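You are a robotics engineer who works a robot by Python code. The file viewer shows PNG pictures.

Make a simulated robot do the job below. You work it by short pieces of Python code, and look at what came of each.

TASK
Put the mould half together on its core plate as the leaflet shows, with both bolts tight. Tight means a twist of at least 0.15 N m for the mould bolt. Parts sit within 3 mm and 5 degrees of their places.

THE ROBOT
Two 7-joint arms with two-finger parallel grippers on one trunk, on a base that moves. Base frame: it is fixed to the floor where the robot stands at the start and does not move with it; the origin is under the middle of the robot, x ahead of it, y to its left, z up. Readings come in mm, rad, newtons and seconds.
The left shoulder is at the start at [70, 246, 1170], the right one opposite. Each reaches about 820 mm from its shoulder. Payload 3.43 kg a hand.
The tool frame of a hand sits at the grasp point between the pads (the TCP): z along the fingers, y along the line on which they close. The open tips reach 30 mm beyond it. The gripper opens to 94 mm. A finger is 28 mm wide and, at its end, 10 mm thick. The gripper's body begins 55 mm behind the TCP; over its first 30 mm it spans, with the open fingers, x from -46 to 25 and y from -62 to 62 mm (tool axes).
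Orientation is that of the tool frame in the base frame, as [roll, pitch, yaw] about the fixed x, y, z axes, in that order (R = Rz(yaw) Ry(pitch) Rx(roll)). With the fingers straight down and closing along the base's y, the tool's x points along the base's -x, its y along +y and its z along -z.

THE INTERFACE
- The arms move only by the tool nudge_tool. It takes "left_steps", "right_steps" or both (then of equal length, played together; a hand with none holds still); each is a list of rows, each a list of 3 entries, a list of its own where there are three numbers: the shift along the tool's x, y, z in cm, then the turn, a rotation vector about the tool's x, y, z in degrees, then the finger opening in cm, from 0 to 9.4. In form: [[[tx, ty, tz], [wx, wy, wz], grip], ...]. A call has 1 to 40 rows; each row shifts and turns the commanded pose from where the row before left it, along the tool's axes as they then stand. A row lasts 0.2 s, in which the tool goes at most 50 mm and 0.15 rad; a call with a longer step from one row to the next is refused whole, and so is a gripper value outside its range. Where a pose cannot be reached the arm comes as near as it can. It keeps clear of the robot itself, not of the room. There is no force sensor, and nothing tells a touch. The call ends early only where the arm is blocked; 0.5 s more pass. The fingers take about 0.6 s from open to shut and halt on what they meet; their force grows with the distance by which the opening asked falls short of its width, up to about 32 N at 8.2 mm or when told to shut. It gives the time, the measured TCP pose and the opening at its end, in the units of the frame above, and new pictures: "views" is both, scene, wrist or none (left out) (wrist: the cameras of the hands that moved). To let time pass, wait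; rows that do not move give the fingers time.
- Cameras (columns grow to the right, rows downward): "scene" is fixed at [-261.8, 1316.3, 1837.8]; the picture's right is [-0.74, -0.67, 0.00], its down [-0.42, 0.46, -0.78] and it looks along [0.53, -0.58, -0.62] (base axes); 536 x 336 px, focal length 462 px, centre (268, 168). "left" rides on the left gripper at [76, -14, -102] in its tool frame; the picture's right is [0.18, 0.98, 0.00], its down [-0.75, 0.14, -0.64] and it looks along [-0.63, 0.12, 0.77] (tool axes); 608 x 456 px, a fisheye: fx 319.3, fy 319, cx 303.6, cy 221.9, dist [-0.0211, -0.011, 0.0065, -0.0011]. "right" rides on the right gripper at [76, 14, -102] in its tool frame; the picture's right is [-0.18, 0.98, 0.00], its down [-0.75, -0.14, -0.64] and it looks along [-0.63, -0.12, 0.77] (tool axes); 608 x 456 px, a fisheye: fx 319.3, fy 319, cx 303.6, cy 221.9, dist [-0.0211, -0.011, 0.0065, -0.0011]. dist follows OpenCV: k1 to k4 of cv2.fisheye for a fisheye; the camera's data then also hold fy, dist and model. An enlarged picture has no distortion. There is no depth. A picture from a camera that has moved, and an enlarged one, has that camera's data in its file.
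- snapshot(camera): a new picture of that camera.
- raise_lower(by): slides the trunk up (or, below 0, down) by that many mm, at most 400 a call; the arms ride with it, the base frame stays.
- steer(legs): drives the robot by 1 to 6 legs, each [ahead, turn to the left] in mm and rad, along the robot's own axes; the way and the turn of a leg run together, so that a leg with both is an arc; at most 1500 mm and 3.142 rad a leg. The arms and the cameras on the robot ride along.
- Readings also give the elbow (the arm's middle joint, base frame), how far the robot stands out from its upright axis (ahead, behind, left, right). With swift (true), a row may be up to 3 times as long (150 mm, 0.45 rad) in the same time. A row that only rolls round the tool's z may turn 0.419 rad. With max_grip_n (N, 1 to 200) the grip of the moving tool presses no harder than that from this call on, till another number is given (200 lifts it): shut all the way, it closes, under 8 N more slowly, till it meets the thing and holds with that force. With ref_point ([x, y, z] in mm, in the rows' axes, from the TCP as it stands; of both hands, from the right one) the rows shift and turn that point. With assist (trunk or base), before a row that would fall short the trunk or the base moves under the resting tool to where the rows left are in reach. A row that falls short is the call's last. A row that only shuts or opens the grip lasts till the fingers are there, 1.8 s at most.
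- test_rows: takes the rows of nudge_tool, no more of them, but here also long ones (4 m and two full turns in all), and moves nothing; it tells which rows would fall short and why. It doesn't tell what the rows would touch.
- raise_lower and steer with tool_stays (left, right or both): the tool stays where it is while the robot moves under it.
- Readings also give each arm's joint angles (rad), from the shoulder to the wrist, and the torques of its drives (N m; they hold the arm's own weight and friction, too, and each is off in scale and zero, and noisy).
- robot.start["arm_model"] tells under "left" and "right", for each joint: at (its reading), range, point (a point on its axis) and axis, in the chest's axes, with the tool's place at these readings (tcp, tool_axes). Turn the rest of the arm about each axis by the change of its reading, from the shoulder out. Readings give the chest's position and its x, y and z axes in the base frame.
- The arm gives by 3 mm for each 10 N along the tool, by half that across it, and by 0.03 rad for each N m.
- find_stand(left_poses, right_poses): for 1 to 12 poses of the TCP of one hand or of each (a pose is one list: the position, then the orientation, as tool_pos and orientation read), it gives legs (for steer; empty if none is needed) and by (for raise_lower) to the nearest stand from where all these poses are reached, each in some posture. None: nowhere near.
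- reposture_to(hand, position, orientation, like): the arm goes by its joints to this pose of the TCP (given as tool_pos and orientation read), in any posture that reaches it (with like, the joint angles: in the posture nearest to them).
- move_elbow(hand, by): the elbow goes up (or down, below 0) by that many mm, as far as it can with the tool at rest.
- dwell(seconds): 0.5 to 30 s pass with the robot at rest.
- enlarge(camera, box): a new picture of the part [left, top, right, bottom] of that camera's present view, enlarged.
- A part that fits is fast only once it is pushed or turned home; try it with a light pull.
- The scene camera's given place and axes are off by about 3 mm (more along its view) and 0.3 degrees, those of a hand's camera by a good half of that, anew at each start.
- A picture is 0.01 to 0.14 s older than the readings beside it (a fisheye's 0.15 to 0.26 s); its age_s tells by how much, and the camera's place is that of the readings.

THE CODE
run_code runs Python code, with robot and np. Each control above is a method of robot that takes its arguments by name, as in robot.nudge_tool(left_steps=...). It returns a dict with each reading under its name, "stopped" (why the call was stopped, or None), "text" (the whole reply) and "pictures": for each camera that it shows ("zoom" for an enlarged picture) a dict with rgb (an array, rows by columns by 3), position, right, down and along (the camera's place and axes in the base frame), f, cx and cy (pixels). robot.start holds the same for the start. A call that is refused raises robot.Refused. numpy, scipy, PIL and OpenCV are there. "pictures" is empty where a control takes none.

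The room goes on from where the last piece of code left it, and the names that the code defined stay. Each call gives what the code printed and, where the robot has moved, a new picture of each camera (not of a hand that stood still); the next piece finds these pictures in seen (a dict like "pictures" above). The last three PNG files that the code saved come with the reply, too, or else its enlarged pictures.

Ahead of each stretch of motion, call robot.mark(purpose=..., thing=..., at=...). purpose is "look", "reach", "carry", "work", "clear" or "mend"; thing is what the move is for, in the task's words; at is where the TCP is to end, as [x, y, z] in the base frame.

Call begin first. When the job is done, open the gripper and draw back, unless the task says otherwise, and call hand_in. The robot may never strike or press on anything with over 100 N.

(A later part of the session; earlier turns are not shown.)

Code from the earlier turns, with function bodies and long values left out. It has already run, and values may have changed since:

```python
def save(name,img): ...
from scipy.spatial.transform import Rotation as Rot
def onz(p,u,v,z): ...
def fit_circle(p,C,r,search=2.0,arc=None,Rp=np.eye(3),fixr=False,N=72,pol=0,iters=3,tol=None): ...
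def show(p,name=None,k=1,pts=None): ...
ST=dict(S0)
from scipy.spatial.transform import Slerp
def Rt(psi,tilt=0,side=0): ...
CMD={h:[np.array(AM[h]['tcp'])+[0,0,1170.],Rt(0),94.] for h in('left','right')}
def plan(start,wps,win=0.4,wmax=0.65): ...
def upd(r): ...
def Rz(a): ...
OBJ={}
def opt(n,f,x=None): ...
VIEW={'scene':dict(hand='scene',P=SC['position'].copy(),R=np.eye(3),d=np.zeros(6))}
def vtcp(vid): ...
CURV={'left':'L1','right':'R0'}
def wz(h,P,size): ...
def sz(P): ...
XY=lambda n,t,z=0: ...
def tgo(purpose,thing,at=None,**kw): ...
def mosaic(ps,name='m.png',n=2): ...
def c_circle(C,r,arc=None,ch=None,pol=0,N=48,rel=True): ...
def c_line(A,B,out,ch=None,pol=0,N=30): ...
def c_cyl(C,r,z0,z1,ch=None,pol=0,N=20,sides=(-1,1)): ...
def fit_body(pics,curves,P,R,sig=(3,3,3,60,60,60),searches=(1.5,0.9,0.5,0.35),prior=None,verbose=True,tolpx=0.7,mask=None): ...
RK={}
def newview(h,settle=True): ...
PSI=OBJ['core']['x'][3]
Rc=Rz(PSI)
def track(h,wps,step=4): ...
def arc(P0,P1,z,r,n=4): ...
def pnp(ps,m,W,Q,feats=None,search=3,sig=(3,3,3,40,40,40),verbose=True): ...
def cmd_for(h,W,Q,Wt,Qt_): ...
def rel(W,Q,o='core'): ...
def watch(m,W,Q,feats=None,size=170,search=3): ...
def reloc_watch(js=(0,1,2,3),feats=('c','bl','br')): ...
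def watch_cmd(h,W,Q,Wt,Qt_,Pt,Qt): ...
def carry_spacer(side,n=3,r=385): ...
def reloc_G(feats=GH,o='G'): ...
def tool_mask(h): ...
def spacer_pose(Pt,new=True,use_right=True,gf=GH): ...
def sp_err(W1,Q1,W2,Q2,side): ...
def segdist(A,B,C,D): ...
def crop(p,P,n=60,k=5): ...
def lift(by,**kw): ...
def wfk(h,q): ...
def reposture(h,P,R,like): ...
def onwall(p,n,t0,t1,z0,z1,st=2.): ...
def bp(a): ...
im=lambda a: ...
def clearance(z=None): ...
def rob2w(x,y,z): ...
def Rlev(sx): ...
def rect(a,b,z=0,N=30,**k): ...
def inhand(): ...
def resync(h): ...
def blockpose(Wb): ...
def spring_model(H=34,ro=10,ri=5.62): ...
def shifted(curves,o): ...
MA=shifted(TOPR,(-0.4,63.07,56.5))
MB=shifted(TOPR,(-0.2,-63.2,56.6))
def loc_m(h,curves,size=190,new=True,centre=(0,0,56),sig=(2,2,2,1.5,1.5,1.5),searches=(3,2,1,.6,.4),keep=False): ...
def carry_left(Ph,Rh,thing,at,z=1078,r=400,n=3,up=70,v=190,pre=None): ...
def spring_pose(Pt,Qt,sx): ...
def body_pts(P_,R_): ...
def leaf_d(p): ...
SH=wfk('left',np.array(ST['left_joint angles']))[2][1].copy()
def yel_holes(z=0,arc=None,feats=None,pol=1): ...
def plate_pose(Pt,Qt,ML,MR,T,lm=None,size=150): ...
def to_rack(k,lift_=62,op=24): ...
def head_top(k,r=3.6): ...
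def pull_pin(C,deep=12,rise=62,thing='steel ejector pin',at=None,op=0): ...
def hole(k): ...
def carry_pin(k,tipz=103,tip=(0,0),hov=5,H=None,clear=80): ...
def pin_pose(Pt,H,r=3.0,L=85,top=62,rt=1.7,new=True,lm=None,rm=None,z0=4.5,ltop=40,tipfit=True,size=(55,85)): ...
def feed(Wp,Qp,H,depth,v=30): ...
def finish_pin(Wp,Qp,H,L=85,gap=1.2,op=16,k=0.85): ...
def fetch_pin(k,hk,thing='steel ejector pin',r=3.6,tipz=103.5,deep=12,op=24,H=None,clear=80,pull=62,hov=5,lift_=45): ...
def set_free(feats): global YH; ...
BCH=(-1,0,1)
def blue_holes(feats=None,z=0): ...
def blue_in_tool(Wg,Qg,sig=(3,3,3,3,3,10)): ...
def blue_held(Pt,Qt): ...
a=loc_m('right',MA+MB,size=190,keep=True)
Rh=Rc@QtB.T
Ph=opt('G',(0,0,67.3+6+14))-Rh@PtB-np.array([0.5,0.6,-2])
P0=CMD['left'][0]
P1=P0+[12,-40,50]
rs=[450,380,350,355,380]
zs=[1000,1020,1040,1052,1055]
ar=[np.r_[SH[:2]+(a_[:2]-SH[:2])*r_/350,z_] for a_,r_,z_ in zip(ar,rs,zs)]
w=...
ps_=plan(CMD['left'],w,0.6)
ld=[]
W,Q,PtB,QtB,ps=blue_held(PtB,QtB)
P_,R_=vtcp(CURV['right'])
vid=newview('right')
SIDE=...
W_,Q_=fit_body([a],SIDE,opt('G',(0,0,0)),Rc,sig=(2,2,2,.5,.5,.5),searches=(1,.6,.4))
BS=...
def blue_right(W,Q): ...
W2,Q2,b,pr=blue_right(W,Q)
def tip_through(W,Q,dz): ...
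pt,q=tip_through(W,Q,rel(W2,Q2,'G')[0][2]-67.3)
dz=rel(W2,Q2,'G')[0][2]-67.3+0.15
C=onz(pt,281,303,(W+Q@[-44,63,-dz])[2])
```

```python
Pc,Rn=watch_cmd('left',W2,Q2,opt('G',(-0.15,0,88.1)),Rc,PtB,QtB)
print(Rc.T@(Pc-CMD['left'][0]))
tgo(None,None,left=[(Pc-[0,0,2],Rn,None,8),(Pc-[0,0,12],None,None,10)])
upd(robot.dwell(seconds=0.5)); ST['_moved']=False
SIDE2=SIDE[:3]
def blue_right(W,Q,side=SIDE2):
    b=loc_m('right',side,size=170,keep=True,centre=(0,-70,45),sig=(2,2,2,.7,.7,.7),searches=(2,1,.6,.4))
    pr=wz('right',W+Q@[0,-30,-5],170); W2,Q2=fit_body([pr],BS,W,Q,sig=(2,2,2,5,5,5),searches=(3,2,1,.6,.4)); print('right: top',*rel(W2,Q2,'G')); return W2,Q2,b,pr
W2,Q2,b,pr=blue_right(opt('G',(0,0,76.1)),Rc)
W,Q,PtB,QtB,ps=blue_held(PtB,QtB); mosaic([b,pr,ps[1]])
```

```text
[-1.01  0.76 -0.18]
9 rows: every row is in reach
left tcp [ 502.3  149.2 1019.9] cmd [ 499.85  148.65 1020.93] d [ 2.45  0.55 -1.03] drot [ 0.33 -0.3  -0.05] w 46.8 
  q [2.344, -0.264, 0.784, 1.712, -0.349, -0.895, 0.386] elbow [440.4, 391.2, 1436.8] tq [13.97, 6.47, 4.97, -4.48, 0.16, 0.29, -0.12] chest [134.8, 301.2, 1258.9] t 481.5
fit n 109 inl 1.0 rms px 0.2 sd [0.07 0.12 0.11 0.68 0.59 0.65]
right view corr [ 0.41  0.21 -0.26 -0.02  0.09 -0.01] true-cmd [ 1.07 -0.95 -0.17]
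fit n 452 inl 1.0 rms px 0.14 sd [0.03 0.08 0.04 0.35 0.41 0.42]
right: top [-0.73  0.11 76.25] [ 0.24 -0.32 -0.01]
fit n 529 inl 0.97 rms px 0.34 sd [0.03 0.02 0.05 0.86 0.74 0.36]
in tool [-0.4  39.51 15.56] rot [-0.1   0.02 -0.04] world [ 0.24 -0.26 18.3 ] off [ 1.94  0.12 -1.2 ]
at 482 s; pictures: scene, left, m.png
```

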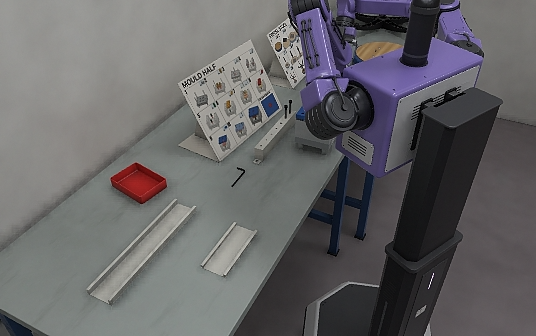

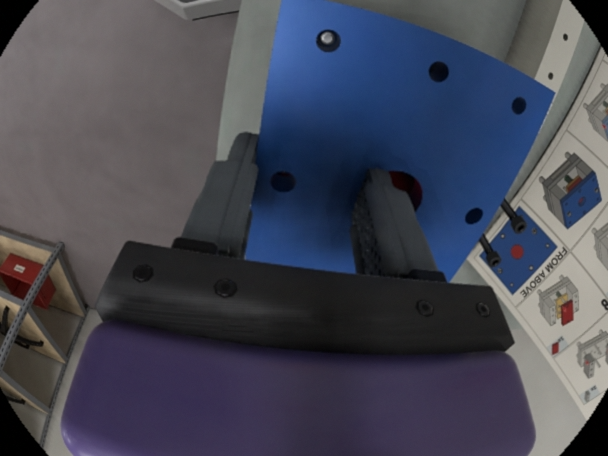

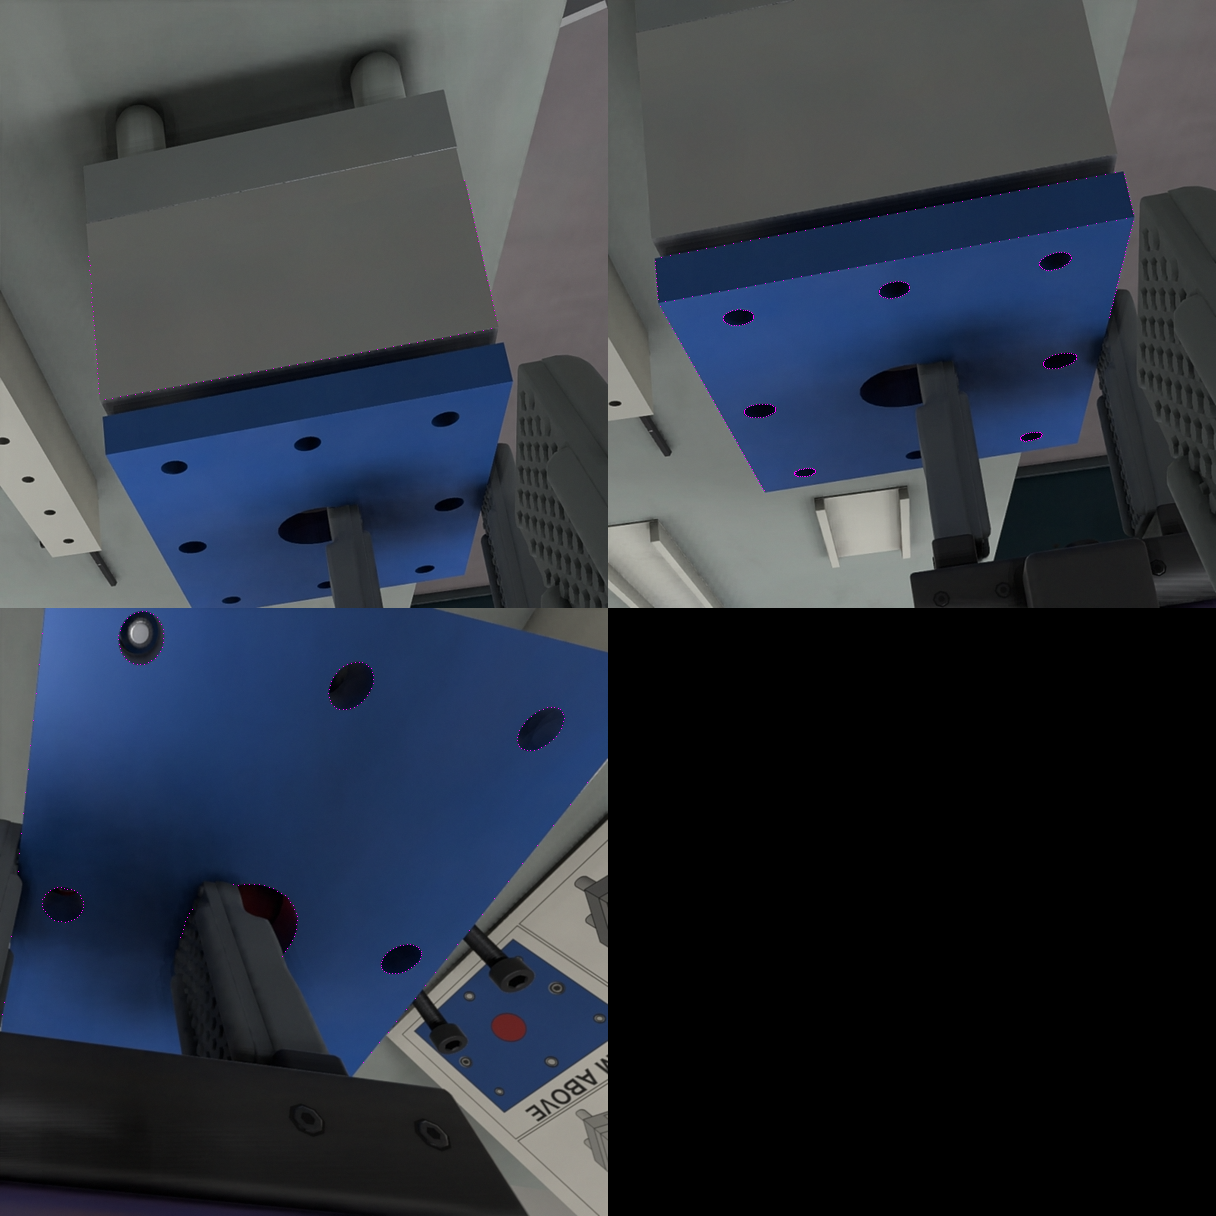

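```python
Qh=Slerp([0,1],Rot.from_matrix([Q2,Rc]))(0.6).as_matrix()
Pc,Rn=watch_cmd('left',W2,Q2,opt('G',(-0.25,0,70.0)),Qh,PtB,QtB)
print(Rc.T@(Pc-CMD['left'][0]))
tgo(None,None,left=[(Pc,Rn,None,7)])
W2,Q2,b,pr=blue_right(opt('G',(0,0,70.6)),Rc)
W,Q,PtB,QtB,ps=blue_held(PtB,QtB); mosaic([b,pr,ps[1]])
```

```text
[ 0.53 -0.08 -6.11]
7 rows: every row is in reach
left tcp [ 502.5  149.7 1014.3] cmd [ 500.38  148.74 1014.81] d [ 2.12  0.96 -0.51] drot [-0.19 -0.06  0.01] w 46.8 
  q [2.3, -0.232, 0.801, 1.717, -0.428, -0.897, 0.433] elbow [450.8, 397.0, 1427.4] tq [14.52, 6.84, 4.41, -3.76, 0.04, -0.36, -0.14] chest [134.7, 302.5, 1258.2] t 483.6
fit n 110 inl 1.0 rms px 0.19 sd [0.07 0.12 0.11 0.68 0.59 0.65]
right view corr [-0.38 -0.49  0.19  0.09 -0.23  0.15] true-cmd [ 0.69 -1.45  0.02]
fit n 452 inl 1.0 rms px 0.13 sd [0.03 0.08 0.04 0.35 0.41 0.4 ]
right: top [-0.67  0.2  70.53] [-0.09  0.    0.01]
fit n 529 inl 0.97 rms px 0.32 sd [0.02 0.02 0.05 0.87 0.72 0.36]
in tool [-0.41 39.51 15.59] rot [-0.12  0.04 -0.05] world [-0.12  0.08 18.29] off [ 1.64  0.68 -0.19]
at 484 s; pictures: scene, left, m.png
```

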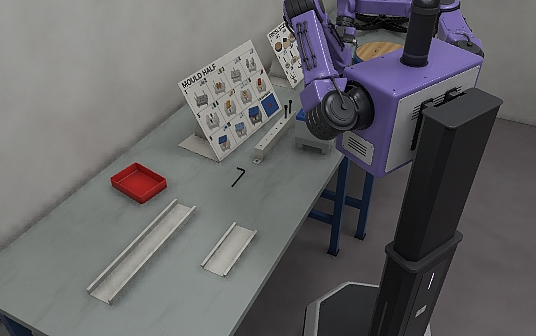

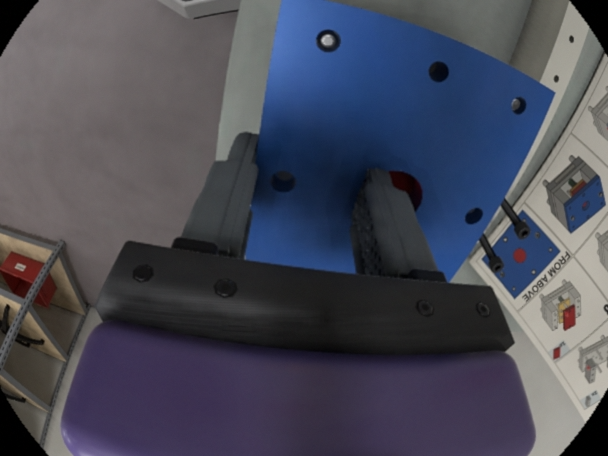

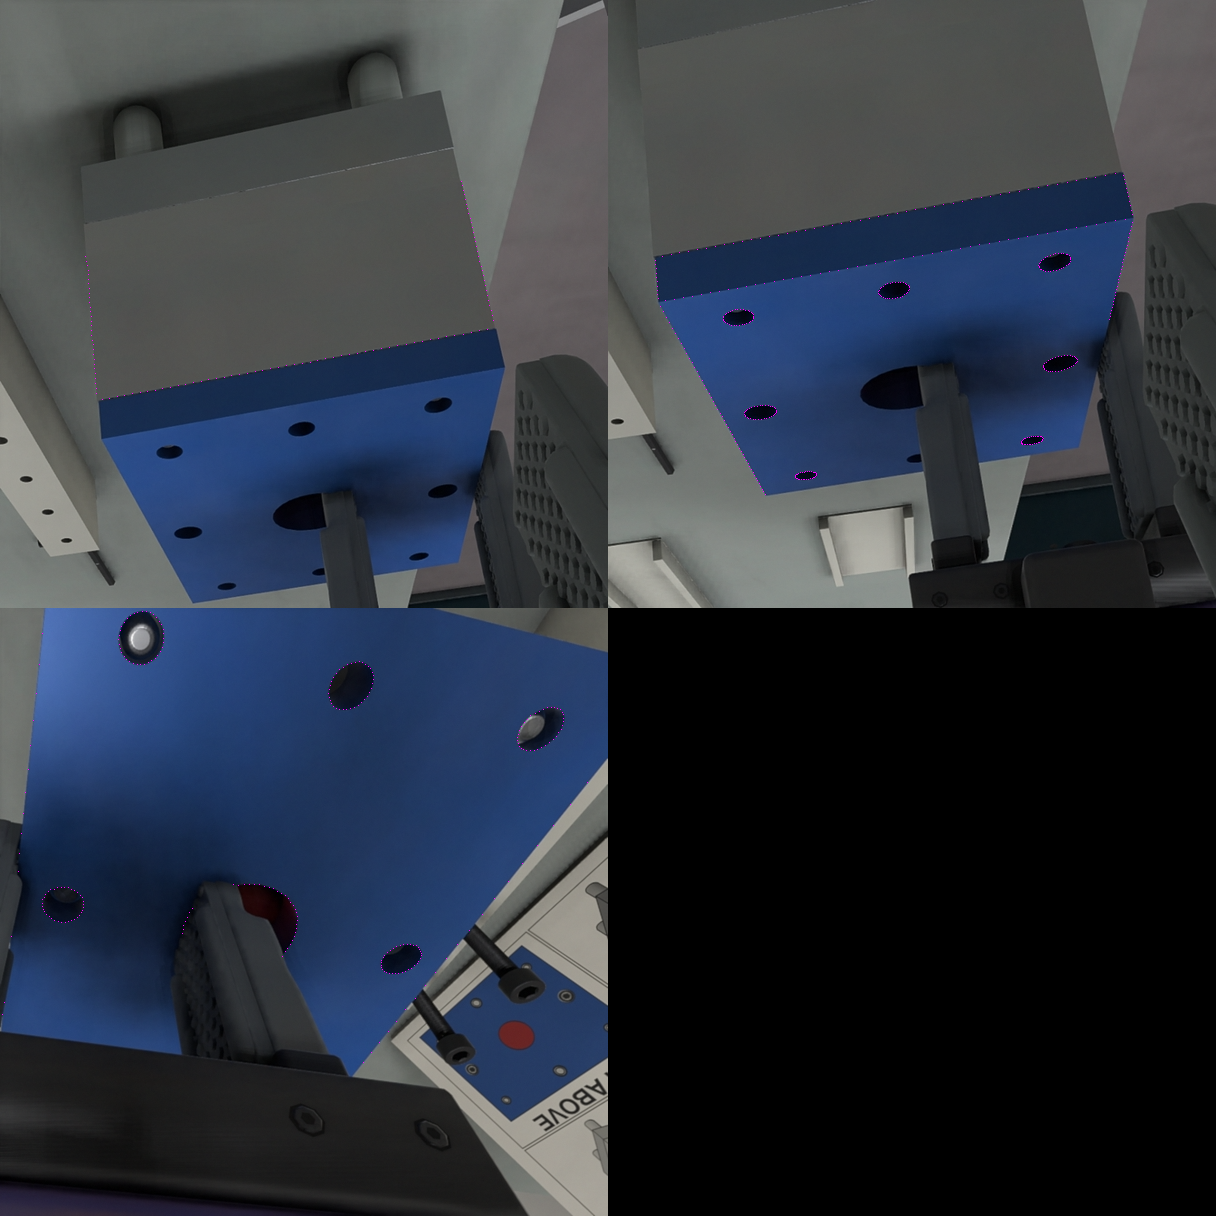

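```python
P0=CMD['left'][0]
tgo('clear','blue plate',at=P0+[0,0,30],left=[(P0+[0,0,0.6],None,60,20,0.5),(None,None,None,20,0.3),(P0+[0,0,24],None,None,40)])
W2,Q2,b,pr=blue_right(opt('G',(-0.6,0.2,70.5)),Rc); WBL,QBL=W2,Q2
Rn_=Rt(PSI); T=RK['b1']
w=[(P0+[8,0,45],None,None,80),((P0+T)/2*[1,1,0]+[0,0,P0[2]+45],Rt(-20),26,150),(T+[0,0,75],Rn_,None,150),(T+[0,0,42],None,None,90)]
tgo('reach','mould bolt',at=T+[0,0,19.5],left=w)
newview('left'); pl=wz('left',T-[0,0,10],50)
lf=sz(XY(838,150,885)); lf2=wz('left',XY(838,130,890),130)
mosaic([show(pl,pts=[T]),lf,lf2,pr])
print(ST["left joints allow a turn about the tool's z of"])
```

```text
9 rows: every row is in reach
left tcp [ 501.8  151.5 1037.9] cmd [ 500.38  148.74 1038.81] d [ 1.42  2.76 -0.91] drot [-0.36  0.07 -0.11] w 59.9 
  q [2.342, -0.195, 0.829, 1.728, -0.386, -0.951, 0.428] elbow [447.4, 405.6, 1438.6] tq [13.48, 6.2, 4.09, -3.38, 0.09, -0.04, -0.13] chest [132.5, 301.3, 1258.7] t 486.7
fit n 109 inl 1.0 rms px 0.25 sd [0.07 0.12 0.12 0.68 0.59 0.65]
right view corr [-0.55  0.49  0.31  0.05 -0.12  0.06] true-cmd [ 0.15 -0.95  0.33]
fit n 452 inl 1.0 rms px 0.13 sd [0.03 0.08 0.04 0.35 0.41 0.4 ]
right: top [-0.55  0.35 70.18] [-0.03  0.03  0.05]
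18 rows: every row is in reach
left tcp [ 683.3  181.8 1003.7] cmd [ 682.76  178.61 1004.14] d [ 0.54  3.19 -0.44] drot [-0.18  0.24  0.05] w 26.6 
  q [2.065, -0.243, 0.456, 1.157, -0.052, -1.108, 1.477] elbow [485.9, 393.0, 1365.7] tq [18.57, 3.78, 2.34, -4.63, -0.05, 0.13, -0.14] chest [132.6, 301.5, 1258.6] t 491.3
[5.061, -0.873]
at 492 s; pictures: scene, left, m.png
```

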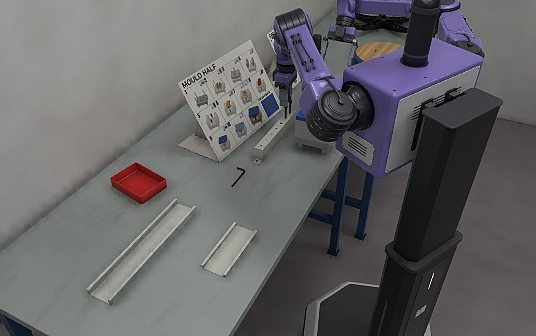

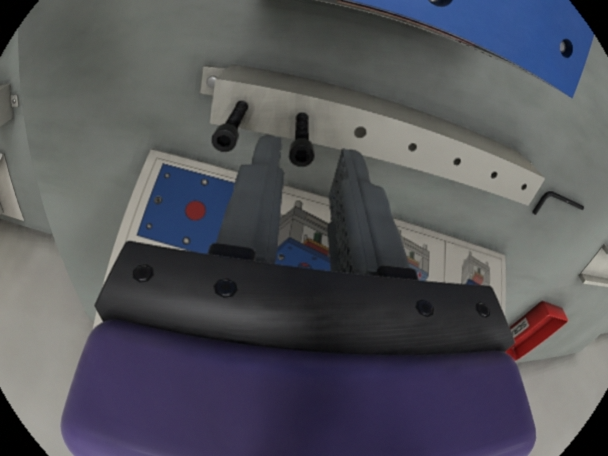

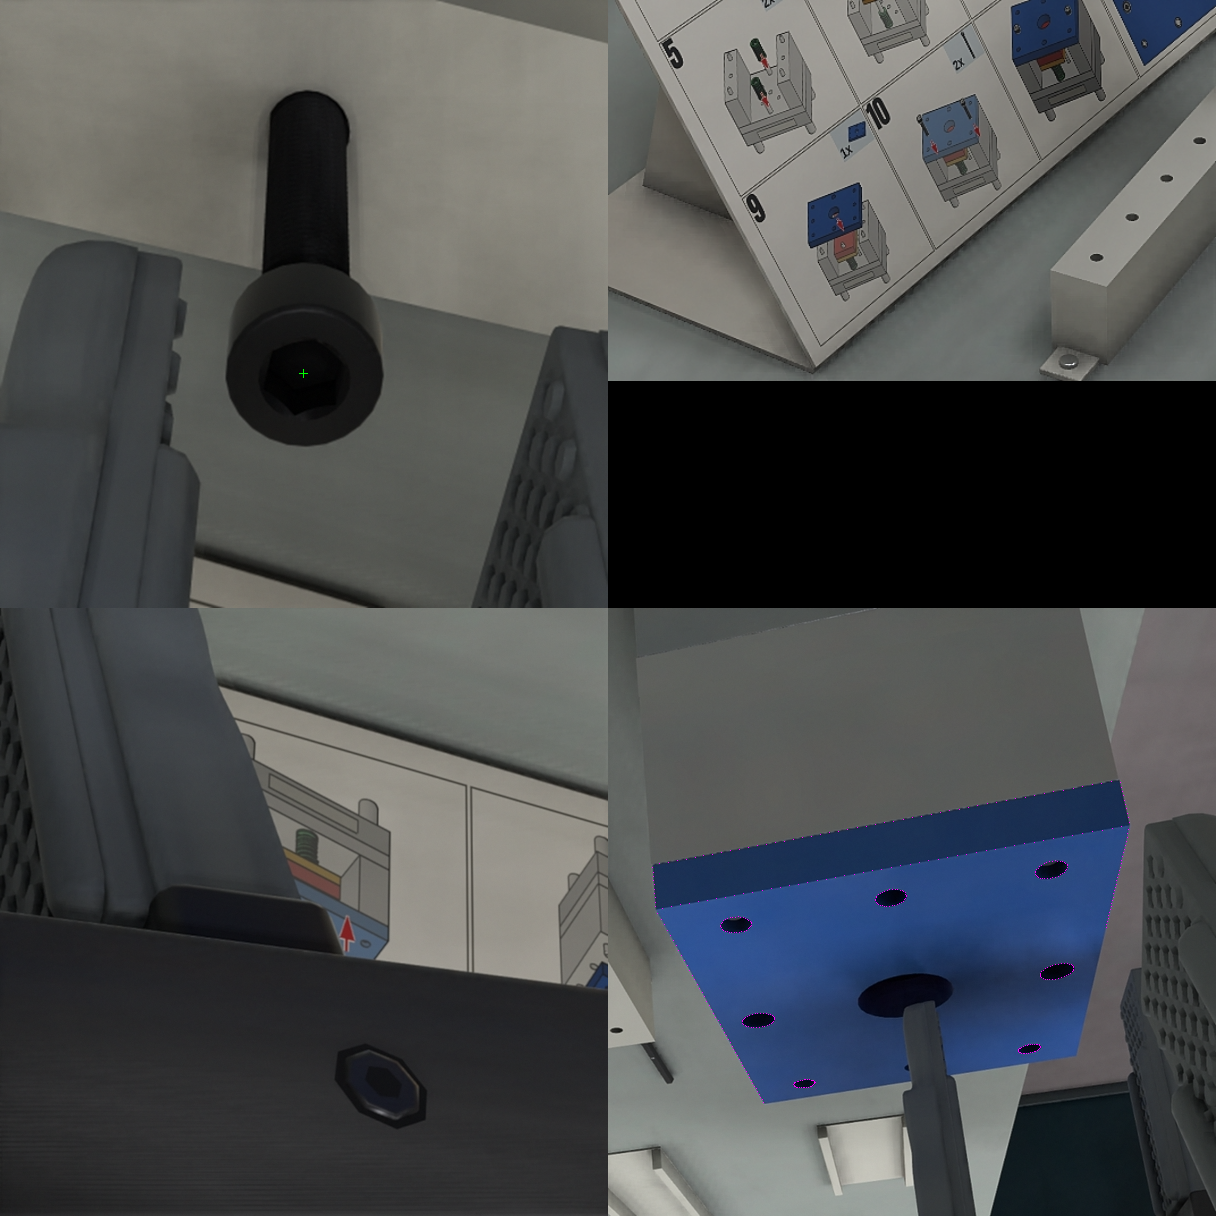

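```python
HEAD=[c_circle((0,0,-0.4),6.5,arc=(95,265),pol=1,N=40),c_circle((0,0,-8),6.5,arc=(45,85),pol=1,N=10),c_circle((0,0,-8),6.5,arc=(-85,-45),pol=1,N=10),c_cyl((0,0),6.5,-7.5,-1,pol=1,N=6)]
def bolt_in_rack(T):
    pl=wz('left',T-[0,0,15],50); W,Q=fit_body([pl],HEAD+[c_cyl((0,0),3.95,-50,-22,pol=1)],T,np.eye(3),sig=(2,2,.7,10,10,.1),searches=(2,1,.6,.4)); P,R=vtcp(CURV['left']); print(W-T,Q[:,2],'in tool',R.T@(W-P)); return W,pl
C,pl=bolt_in_rack(T)
def bh(s): return WBL+QBL@[0,s*63,0]
Pg=pull_pin(C,deep=10.5,at=bh(1)+[0,0,31],thing='mould bolt')
tgo(None,None,left=[(Pg+[0,0,6],None,None,30),(Pg+[0,0,72],None,None,70)])
newview('left'); P,R=vtcp(CURV['left'])
BM=shifted(blue_holes()+rect(63,78,ch=BCH,pol=-1)[2:],rel(WBL,QBL,'G')[0])
BMR=shifted(BS+blue_holes(['c','bl']),rel(WBL,QBL,'G')[0])
b=loc_m('right',BMR,size=170,keep=True,centre=(0,-20,65))
pr=wz('right',P+R@[0,0,75],120); pl2=wz('left',P+R@[0,0,70],70); pts=[P+R@[0,0,z] for z in(19.5,27.5,107,117,127)]
mosaic([pl,b,show(pl2,pts=pts),show(pr,pts=pts)])
```

```text
fit n 112 inl 0.91 rms px 0.29 sd [0.12 0.06 0.21 3.12 5.87 0.1 ]
[ 0.48  0.33 -0.1 ] [0.01 0.01 1.  ] in tool [-0.03 -2.6  41.47]
11 rows: every row is in reach
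left tcp [682.8 177.8 981.1] cmd [683.36 176.03 982.18] d [-0.56  1.77 -1.08] drot [-0.23  0.23  0.05] w 11.6 
  q [1.998, -0.248, 0.459, 1.117, -0.098, -1.089, 1.487] elbow [492.0, 393.8, 1350.1] tq [17.67, 2.84, 2.53, -4.8, 0.06, -0.06, -0.09] chest [132.4, 301.3, 1258.5] t 495.3
width 11.6
8 rows: every row is in reach
left tcp [ 684.   177.  1052.3] cmd [ 683.36  176.03 1054.18] d [ 0.64  0.97 -1.88] drot [-0.18  0.24  0.05] w 11.6 
  q [2.147, -0.218, 0.504, 1.157, -0.016, -1.22, 1.515] elbow [480.8, 399.4, 1388.6] tq [18.74, 3.89, 2.78, -5.43, 0.12, -0.01, -0.07] chest [132.6, 301.3, 1258.5] t 497.3
fit n 560 inl 1.0 rms px 0.13 sd [0.04 0.09 0.04 0.3  0.37 0.35]
right view corr [-0.16 -0.   -0.23  0.53 -0.36 -0.75] true-cmd [-0.01 -0.96  0.1 ]
at 498 s; pictures: scene, left, m.png
```

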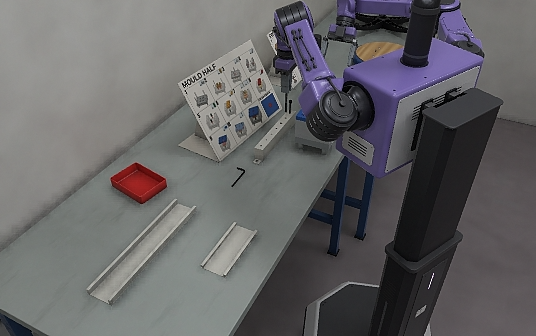

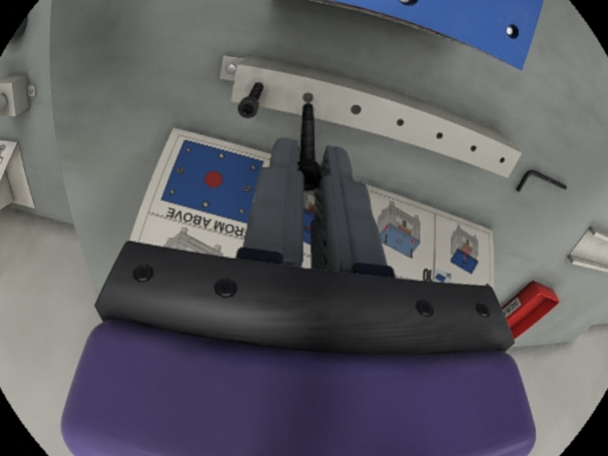

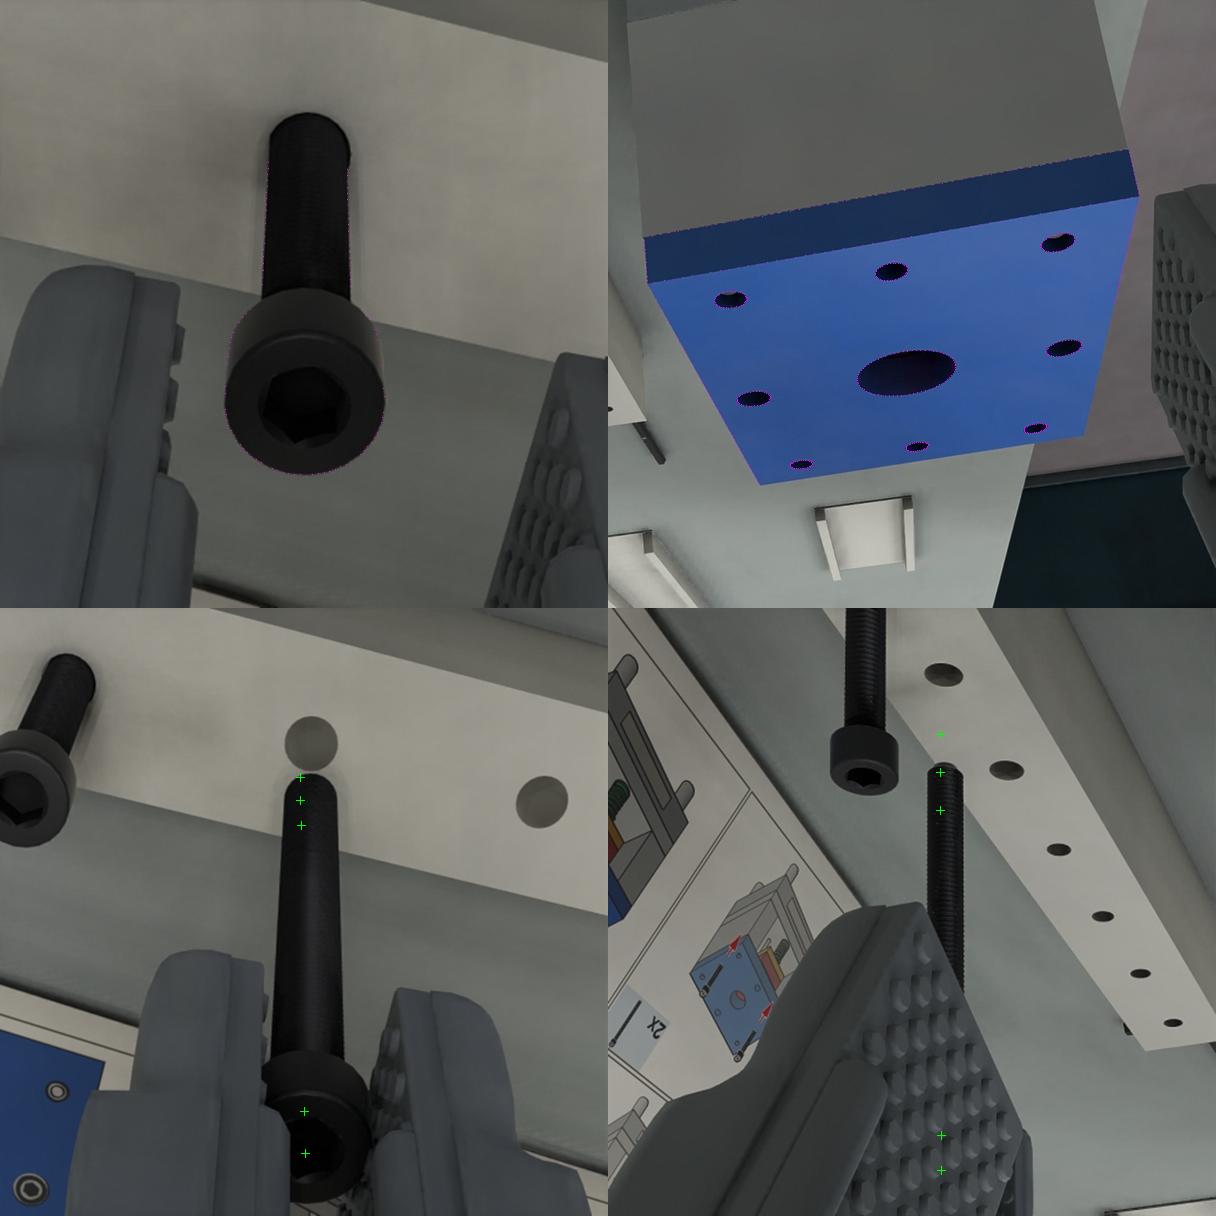

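```python
def carry_bolt(s,pre=[]):
    H=bh(s); P0=pre[-1][0] if pre else CMD['left'][0]; Ph=H+[0,0,5+117.5]-Rn_@np.array([1,0.5,0])-np.array([0.8,0.8,-1.2]); zt=Ph[2]+14
    d=Ph-P0; d[2]=0; u=d/np.linalg.norm(d)
    tgo(None,None,left=pre+[(np.r_[(P0+u*25)[:2],zt],None,None,130),(np.r_[(Ph-u*5)[:2],zt],None,None,140),(Ph+[0,0,5],None,None,50),(Ph,None,None,20)],win=0.5)
carry_bolt(1)
def bolt_pose(Pt,H,z0=3,top=75,ltop=50,tipfit=True,size=(60,100)):
    a=loc_m('left',BM,size=170,centre=(0,20*np.sign((Rc.T@(H-WBL))[1]),70)); b=loc_m('right',BMR,size=170,keep=True,centre=(0,-20,65))
    r=pin_pose(Pt,H,r=3.95,L=98,top=top,rt=2.6,new=False,z0=z0,ltop=ltop,tipfit=tipfit,size=size); save('v.png',np.hstack([show(a),show(b)])); return r
Wp,Qp,Ptip=bolt_pose((1,0.5,117.5),bh(1),tipfit=False)
```

```text
14 rows: every row is in reach
left tcp [ 520.   221.1 1118.7] cmd [ 519.03  219.91 1121.96] d [ 0.97  1.19 -3.26] drot [-0.18  0.24  0.05] w 11.6 
  q [2.7, -0.082, 0.693, 1.913, -0.017, -0.997, 1.656] elbow [385.4, 455.8, 1507.3] tq [10.91, 5.21, 1.9, -4.68, -0.01, 0.15, -0.14] chest [132.5, 301.3, 1258.9] t 501.0
fit n 373 inl 0.99 rms px 0.26 sd [0.08 0.07 0.08 1.01 0.93 0.32]
left view corr [-0.17  0.24  0.45 -0.94 -0.93 -0.55] true-cmd [ 0.84  0.77 -2.23]
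fit n 560 inl 1.0 rms px 0.14 sd [0.04 0.09 0.04 0.3  0.37 0.35]
right view corr [-0.01 -0.14  0.07  0.37  0.07 -0.05] true-cmd [-0.02 -1.09  0.17]
fit n 140 inl 0.89 rms px 0.56 sd [0.04 0.04 1.5  0.87 1.01 0.1 ]
tip-hole [-0.28  0.63  3.98] lean deg [ 0.08 -0.77] tip in tool [  0.66   1.39 117.49] top in tool [ 1.07 -0.11 19.5 ]
at 501 s; pictures: scene, left, m.png, v.png
```

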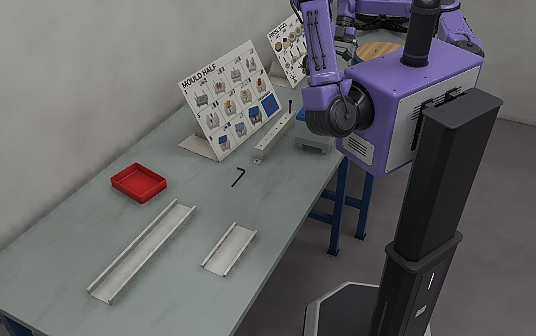

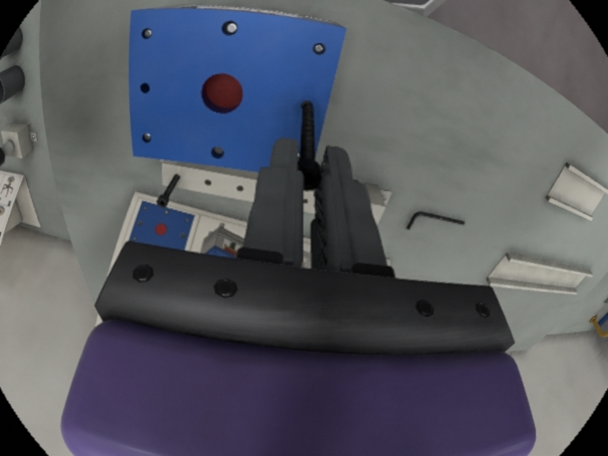

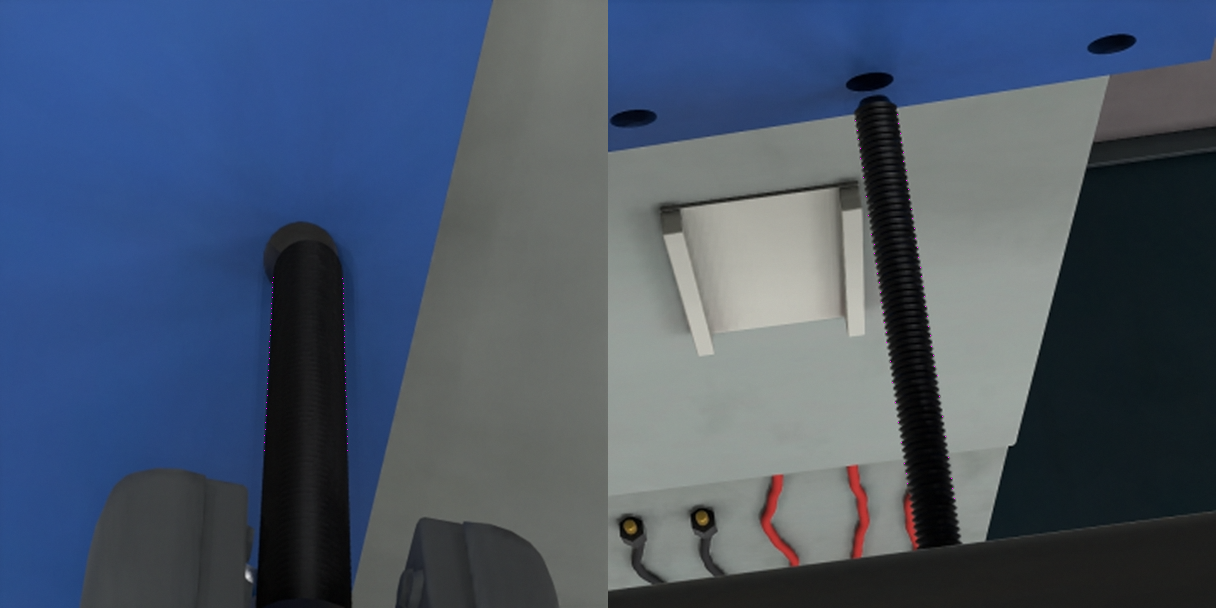

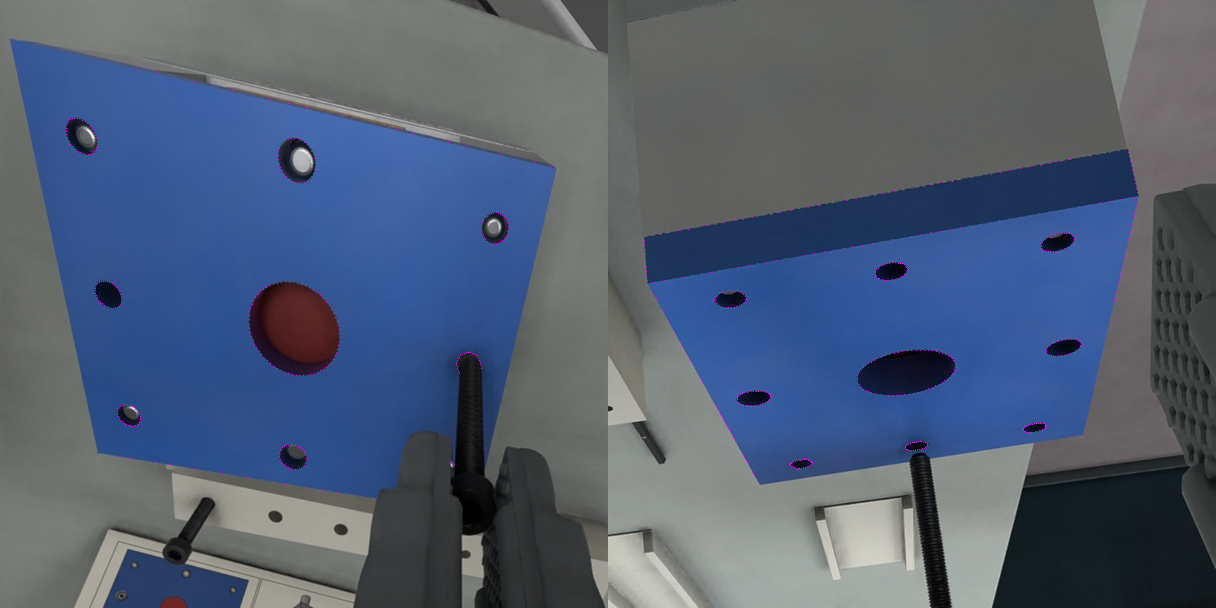

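```python
feed(Wp,Qp,bh(1),24,v=20)
Wp,Qp,_=bolt_pose(Ptip,bh(1)-[0,0,24],z0=27,top=80,ltop=62,tipfit=False,size=(60,80))
```

```text
11 rows: every row is in reach
left tcp [ 519.4  222.6 1091.2] cmd [ 518.85  220.85 1093.99] d [ 0.55  1.75 -2.79] drot [-0.14  0.04 -0.  ] w 11.6 
  q [2.665, -0.117, 0.67, 1.941, -0.063, -0.881, 1.63] elbow [389.7, 443.8, 1501.3] tq [11.13, 5.23, 1.9, -4.63, -0.04, 0.17, -0.12] chest [132.4, 301.3, 1258.9] t 504.0
fit n 370 inl 0.99 rms px 0.28 sd [0.07 0.07 0.07 0.95 0.88 0.33]
left view corr [ 0.14 -0.7  -0.07 -0.89 -1.56 -0.41] true-cmd [ 0.69  0.51 -1.92]
fit n 552 inl 1.0 rms px 0.16 sd [0.04 0.09 0.04 0.31 0.37 0.35]
right view corr [ 0.03  0.13 -0.1  -0.35 -0.06 -0.05] true-cmd [ 0.01 -0.97  0.07]
fit n 140 inl 0.92 rms px 0.6 sd [0.07 0.06 1.5  1.19 1.3  0.1 ]
tip-hole [ 0.57 -0.41  0.31] lean deg [-0.4   0.12] tip in tool [  0.57   1.38 117.49] top in tool [ 1.08 -0.09 19.5 ]
at 504 s; pictures: scene, left, m.png, v.png
```

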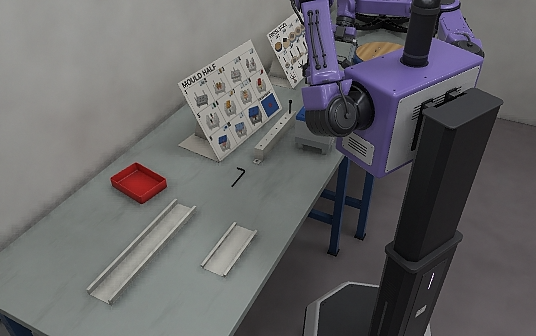

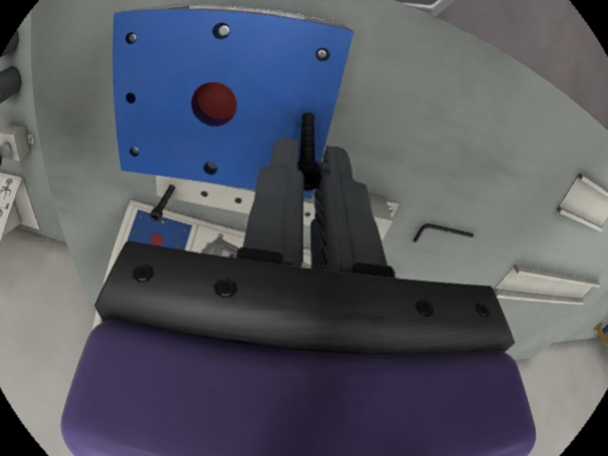

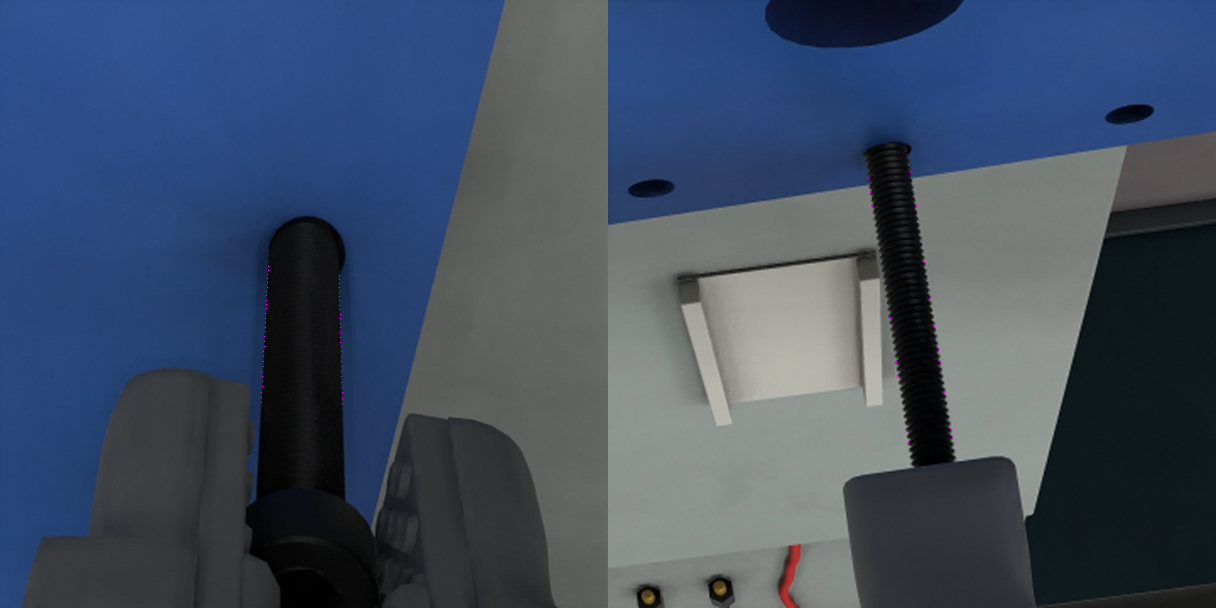

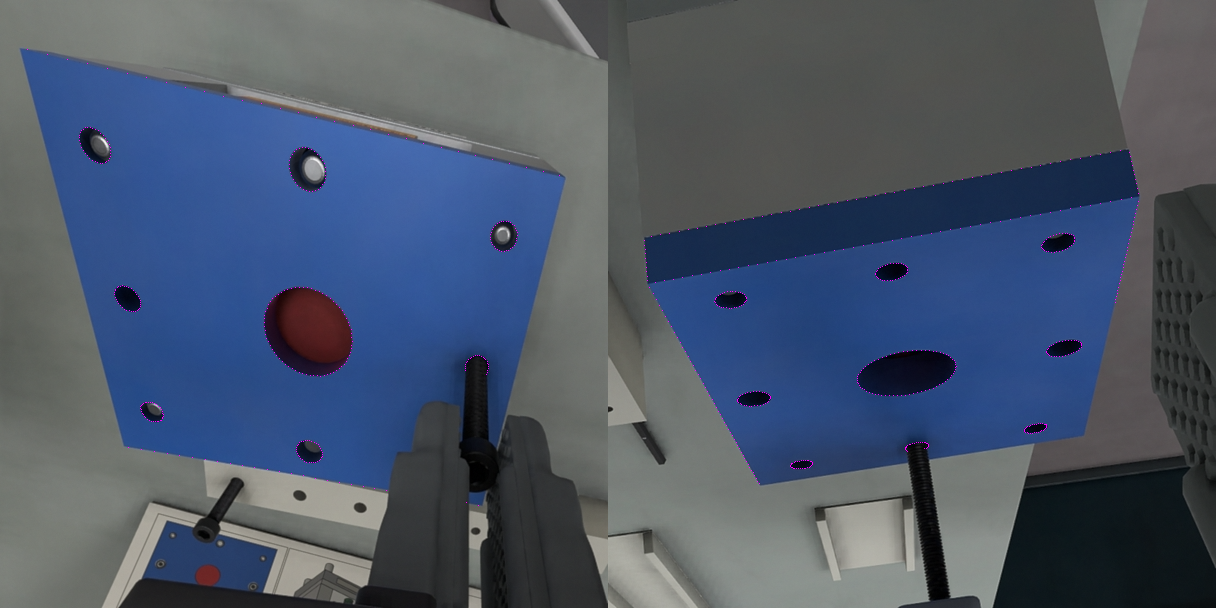

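```python
def bolt_down(Wp,Qp,H,depth=82):
    P,R=vtcp(CURV['left']); top=Wp+98*Qp[:,2]; dR=Rot.from_rotvec(np.cross(R[:,2],[0,0,-1.])).as_matrix()
    tgt=H+Rc@[0.2,-0.2,98-depth]; Pn=tgt+dR@(P-top); Pc=CMD['left'][0]+(Pn-P); Rn=dR@CMD['left'][1]
    tgo(None,None,left=[(Pc+[0,0,depth-67],Rn,None,40),(Pc,None,None,14)])
bolt_down(Wp,Qp,bh(1))
a=loc_m('left',BM,size=150,centre=(0,25,70)); b=loc_m('right',BMR,size=170,keep=True,centre=(0,-20,65))
P,R=vtcp(CURV['left']); print('tcp-hole',Rc.T@(P-bh(1)),np.degrees(Rc.T@R[:,2])[:2])
pl=wz('left',P+R@[0,0,24],40); pr=wz('right',P+R@[0,0,24],70); pts=[P+R@[1.08,0,z] for z in(19.5,27.5)]
mosaic([show(pl,pts=pts),show(pr,pts=pts)])
```

```text
13 rows: every row is in reach
left tcp [ 520.4  221.6 1034.6] cmd [ 519.29  220.66 1035.68] d [ 1.11  0.94 -1.08] drot [-0.31  0.17  0.17] w 11.6 
  q [2.534, -0.204, 0.618, 1.922, -0.133, -0.742, 1.613] elbow [414.1, 416.6, 1477.8] tq [11.91, 5.23, 1.79, -3.82, -0.06, 0.12, -0.12] chest [134.6, 302.9, 1259.2] t 507.4
fit n 359 inl 1.0 rms px 0.21 sd [0.06 0.06 0.05 0.77 0.7  0.32]
left view corr [-0.05  0.03 -1.22  0.6   0.52  0.21] true-cmd [ 0.6   0.49 -2.14]
fit n 524 inl 1.0 rms px 0.14 sd [0.04 0.09 0.04 0.32 0.38 0.37]
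right view corr [-0.11  0.05 -0.07 -0.04 -0.07 -0.05] true-cmd [-0.09 -0.92  0.  ]
tcp-hole [ 1.19 -0.11 35.28] [-0.34  0.03]
at 508 s; pictures: scene, left, m.png
```

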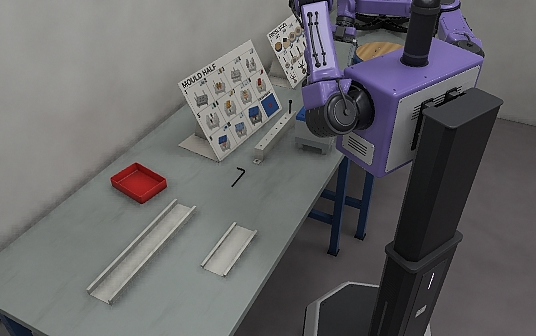

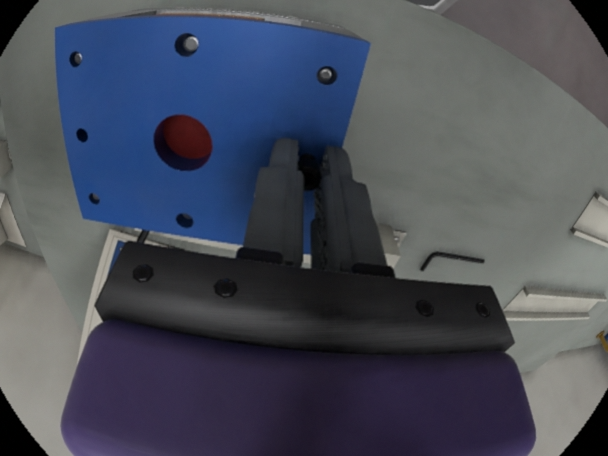

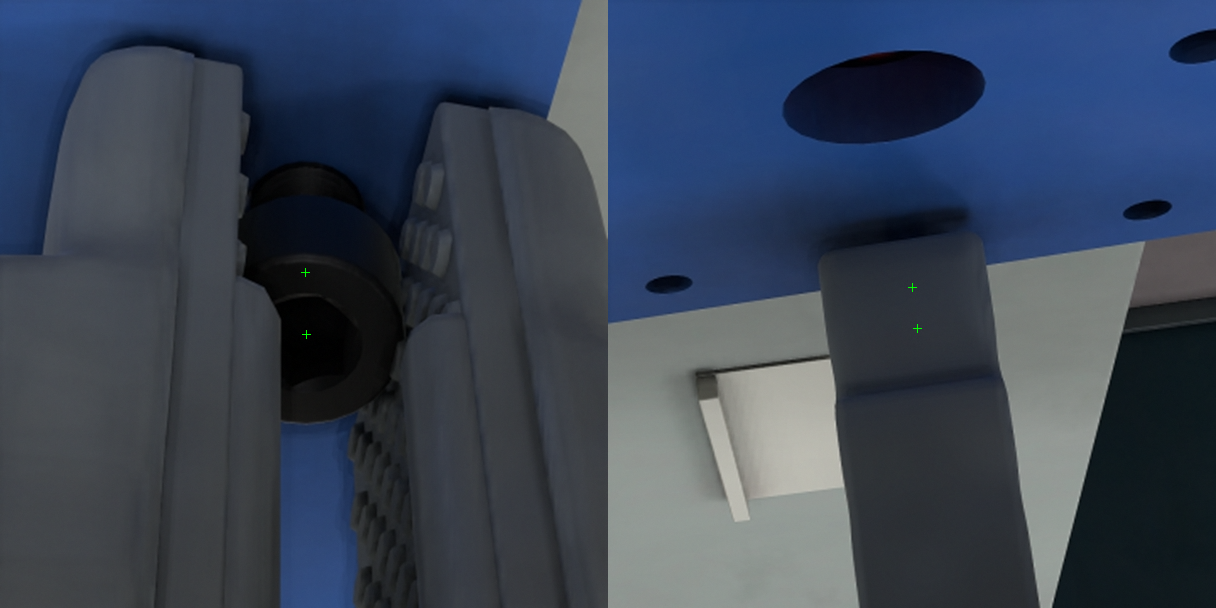

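```python
Pc=CMD['left'][0]-[0,0,3.2]
dR=Rot.from_rotvec(np.cross(R[:,2],[0,0,-1.])).as_matrix(); Rv=dR@CMD['left'][1]
Pc2=Pc+np.r_[(bh(1)+Rc@[0.15,-0.15,0]-P)[:2],0]
tgo(None,None,left=[(Pc,None,None,8),(None,None,None,20,0.3),(None,None,24,50,0.4)])
tgo('work','mould bolt',at=Pc2,left=[(Pc2,Rz(62)@Rv,None,50)])
def bolt_state(s,hz=13.4,show_=True):
    H=bh(s)
    a=loc_m('left',BM,size=150,centre=(0,s*25,70)); b=loc_m('right',BMR,size=170,keep=True,centre=(0,-20,65))
    P,R=vtcp(CURV['left']); pl=wz('left',H+[0,0,hz-4],32); pr=wz('right',H+[0,0,hz-4],50)
    W,Q=fit_body([pl],HEAD[:1]+HEAD[3:],H+[0,0,hz],np.eye(3),sig=(.15,.15,4,.1,.1,.1),searches=(2.5,1.2,.6,.4))
    print('tcp-hole',Rc.T@(P-H),'tool z lean',np.degrees(Rc.T@R[:,2])[:2],'head',Rc.T@(W-H),'q7',ST['left_joint angles'][6])
    pts=[H+[0,0,z] for z in(0,8,W[2]-H[2])]
    g=lambda im:(255*(im/255.)**0.55).astype(np.uint8)
    if show_: mosaic([g(show(pl,pts=pts)),show(pr,pts=pts)])
    return P,R,W[2]-H[2],pl,pr
P,R,hz,pl,pr=bolt_state(1)
```

```text
8 rows: every row is in reach
left tcp [ 521.   221.7 1031.5] cmd [ 519.29  220.66 1032.48] d [ 1.71  1.04 -0.98] drot [-0.31  0.17  0.17] w 23.7 
  q [2.525, -0.209, 0.614, 1.916, -0.134, -0.735, 1.611] elbow [417.0, 416.5, 1471.7] tq [11.98, 5.35, 1.94, -3.67, 0.02, 0.06, -0.1] chest [134.5, 302.8, 1259.2] t 509.9
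11 rows: every row is in reach
left tcp [ 519.3  222.  1028.8] cmd [ 518.31  220.29 1032.48] d [ 0.99  1.71 -3.68] drot [-0.17  0.17  0.16] w 23.7 
  q [2.557, -0.251, 0.597, 1.92, -0.045, -0.723, 2.623] elbow [403.4, 405.4, 1474.9] tq [12.44, 5.64, 1.28, -3.82, 0.03, 0.08, -0.16] chest [134.3, 302.4, 1257.8] t 512.5
fit n 269 inl 1.0 rms px 0.22 sd [0.06 0.07 0.06 1.04 0.97 0.42]
left view corr [-0.64 -0.51 -0.11  1.34  0.05 -0.25] true-cmd [ 0.84  0.4  -2.81]
fit n 552 inl 1.0 rms px 0.16 sd [0.04 0.09 0.04 0.31 0.37 0.35]
right view corr [-0.   -0.08  0.1  -0.03 -0.14 -0.24] true-cmd [-0.1 -1.   0.1]
fit n 52 inl 0.96 rms px 0.46 sd [0.01 0.11 0.15 0.1  0.1  0.1 ]
tcp-hole [ 0.35 -0.31 31.41] tool z lean [-0.24  0.12] head [ 0.45 -0.12 13.77] q7 2.621
at 513 s; pictures: scene, left, m.png
```

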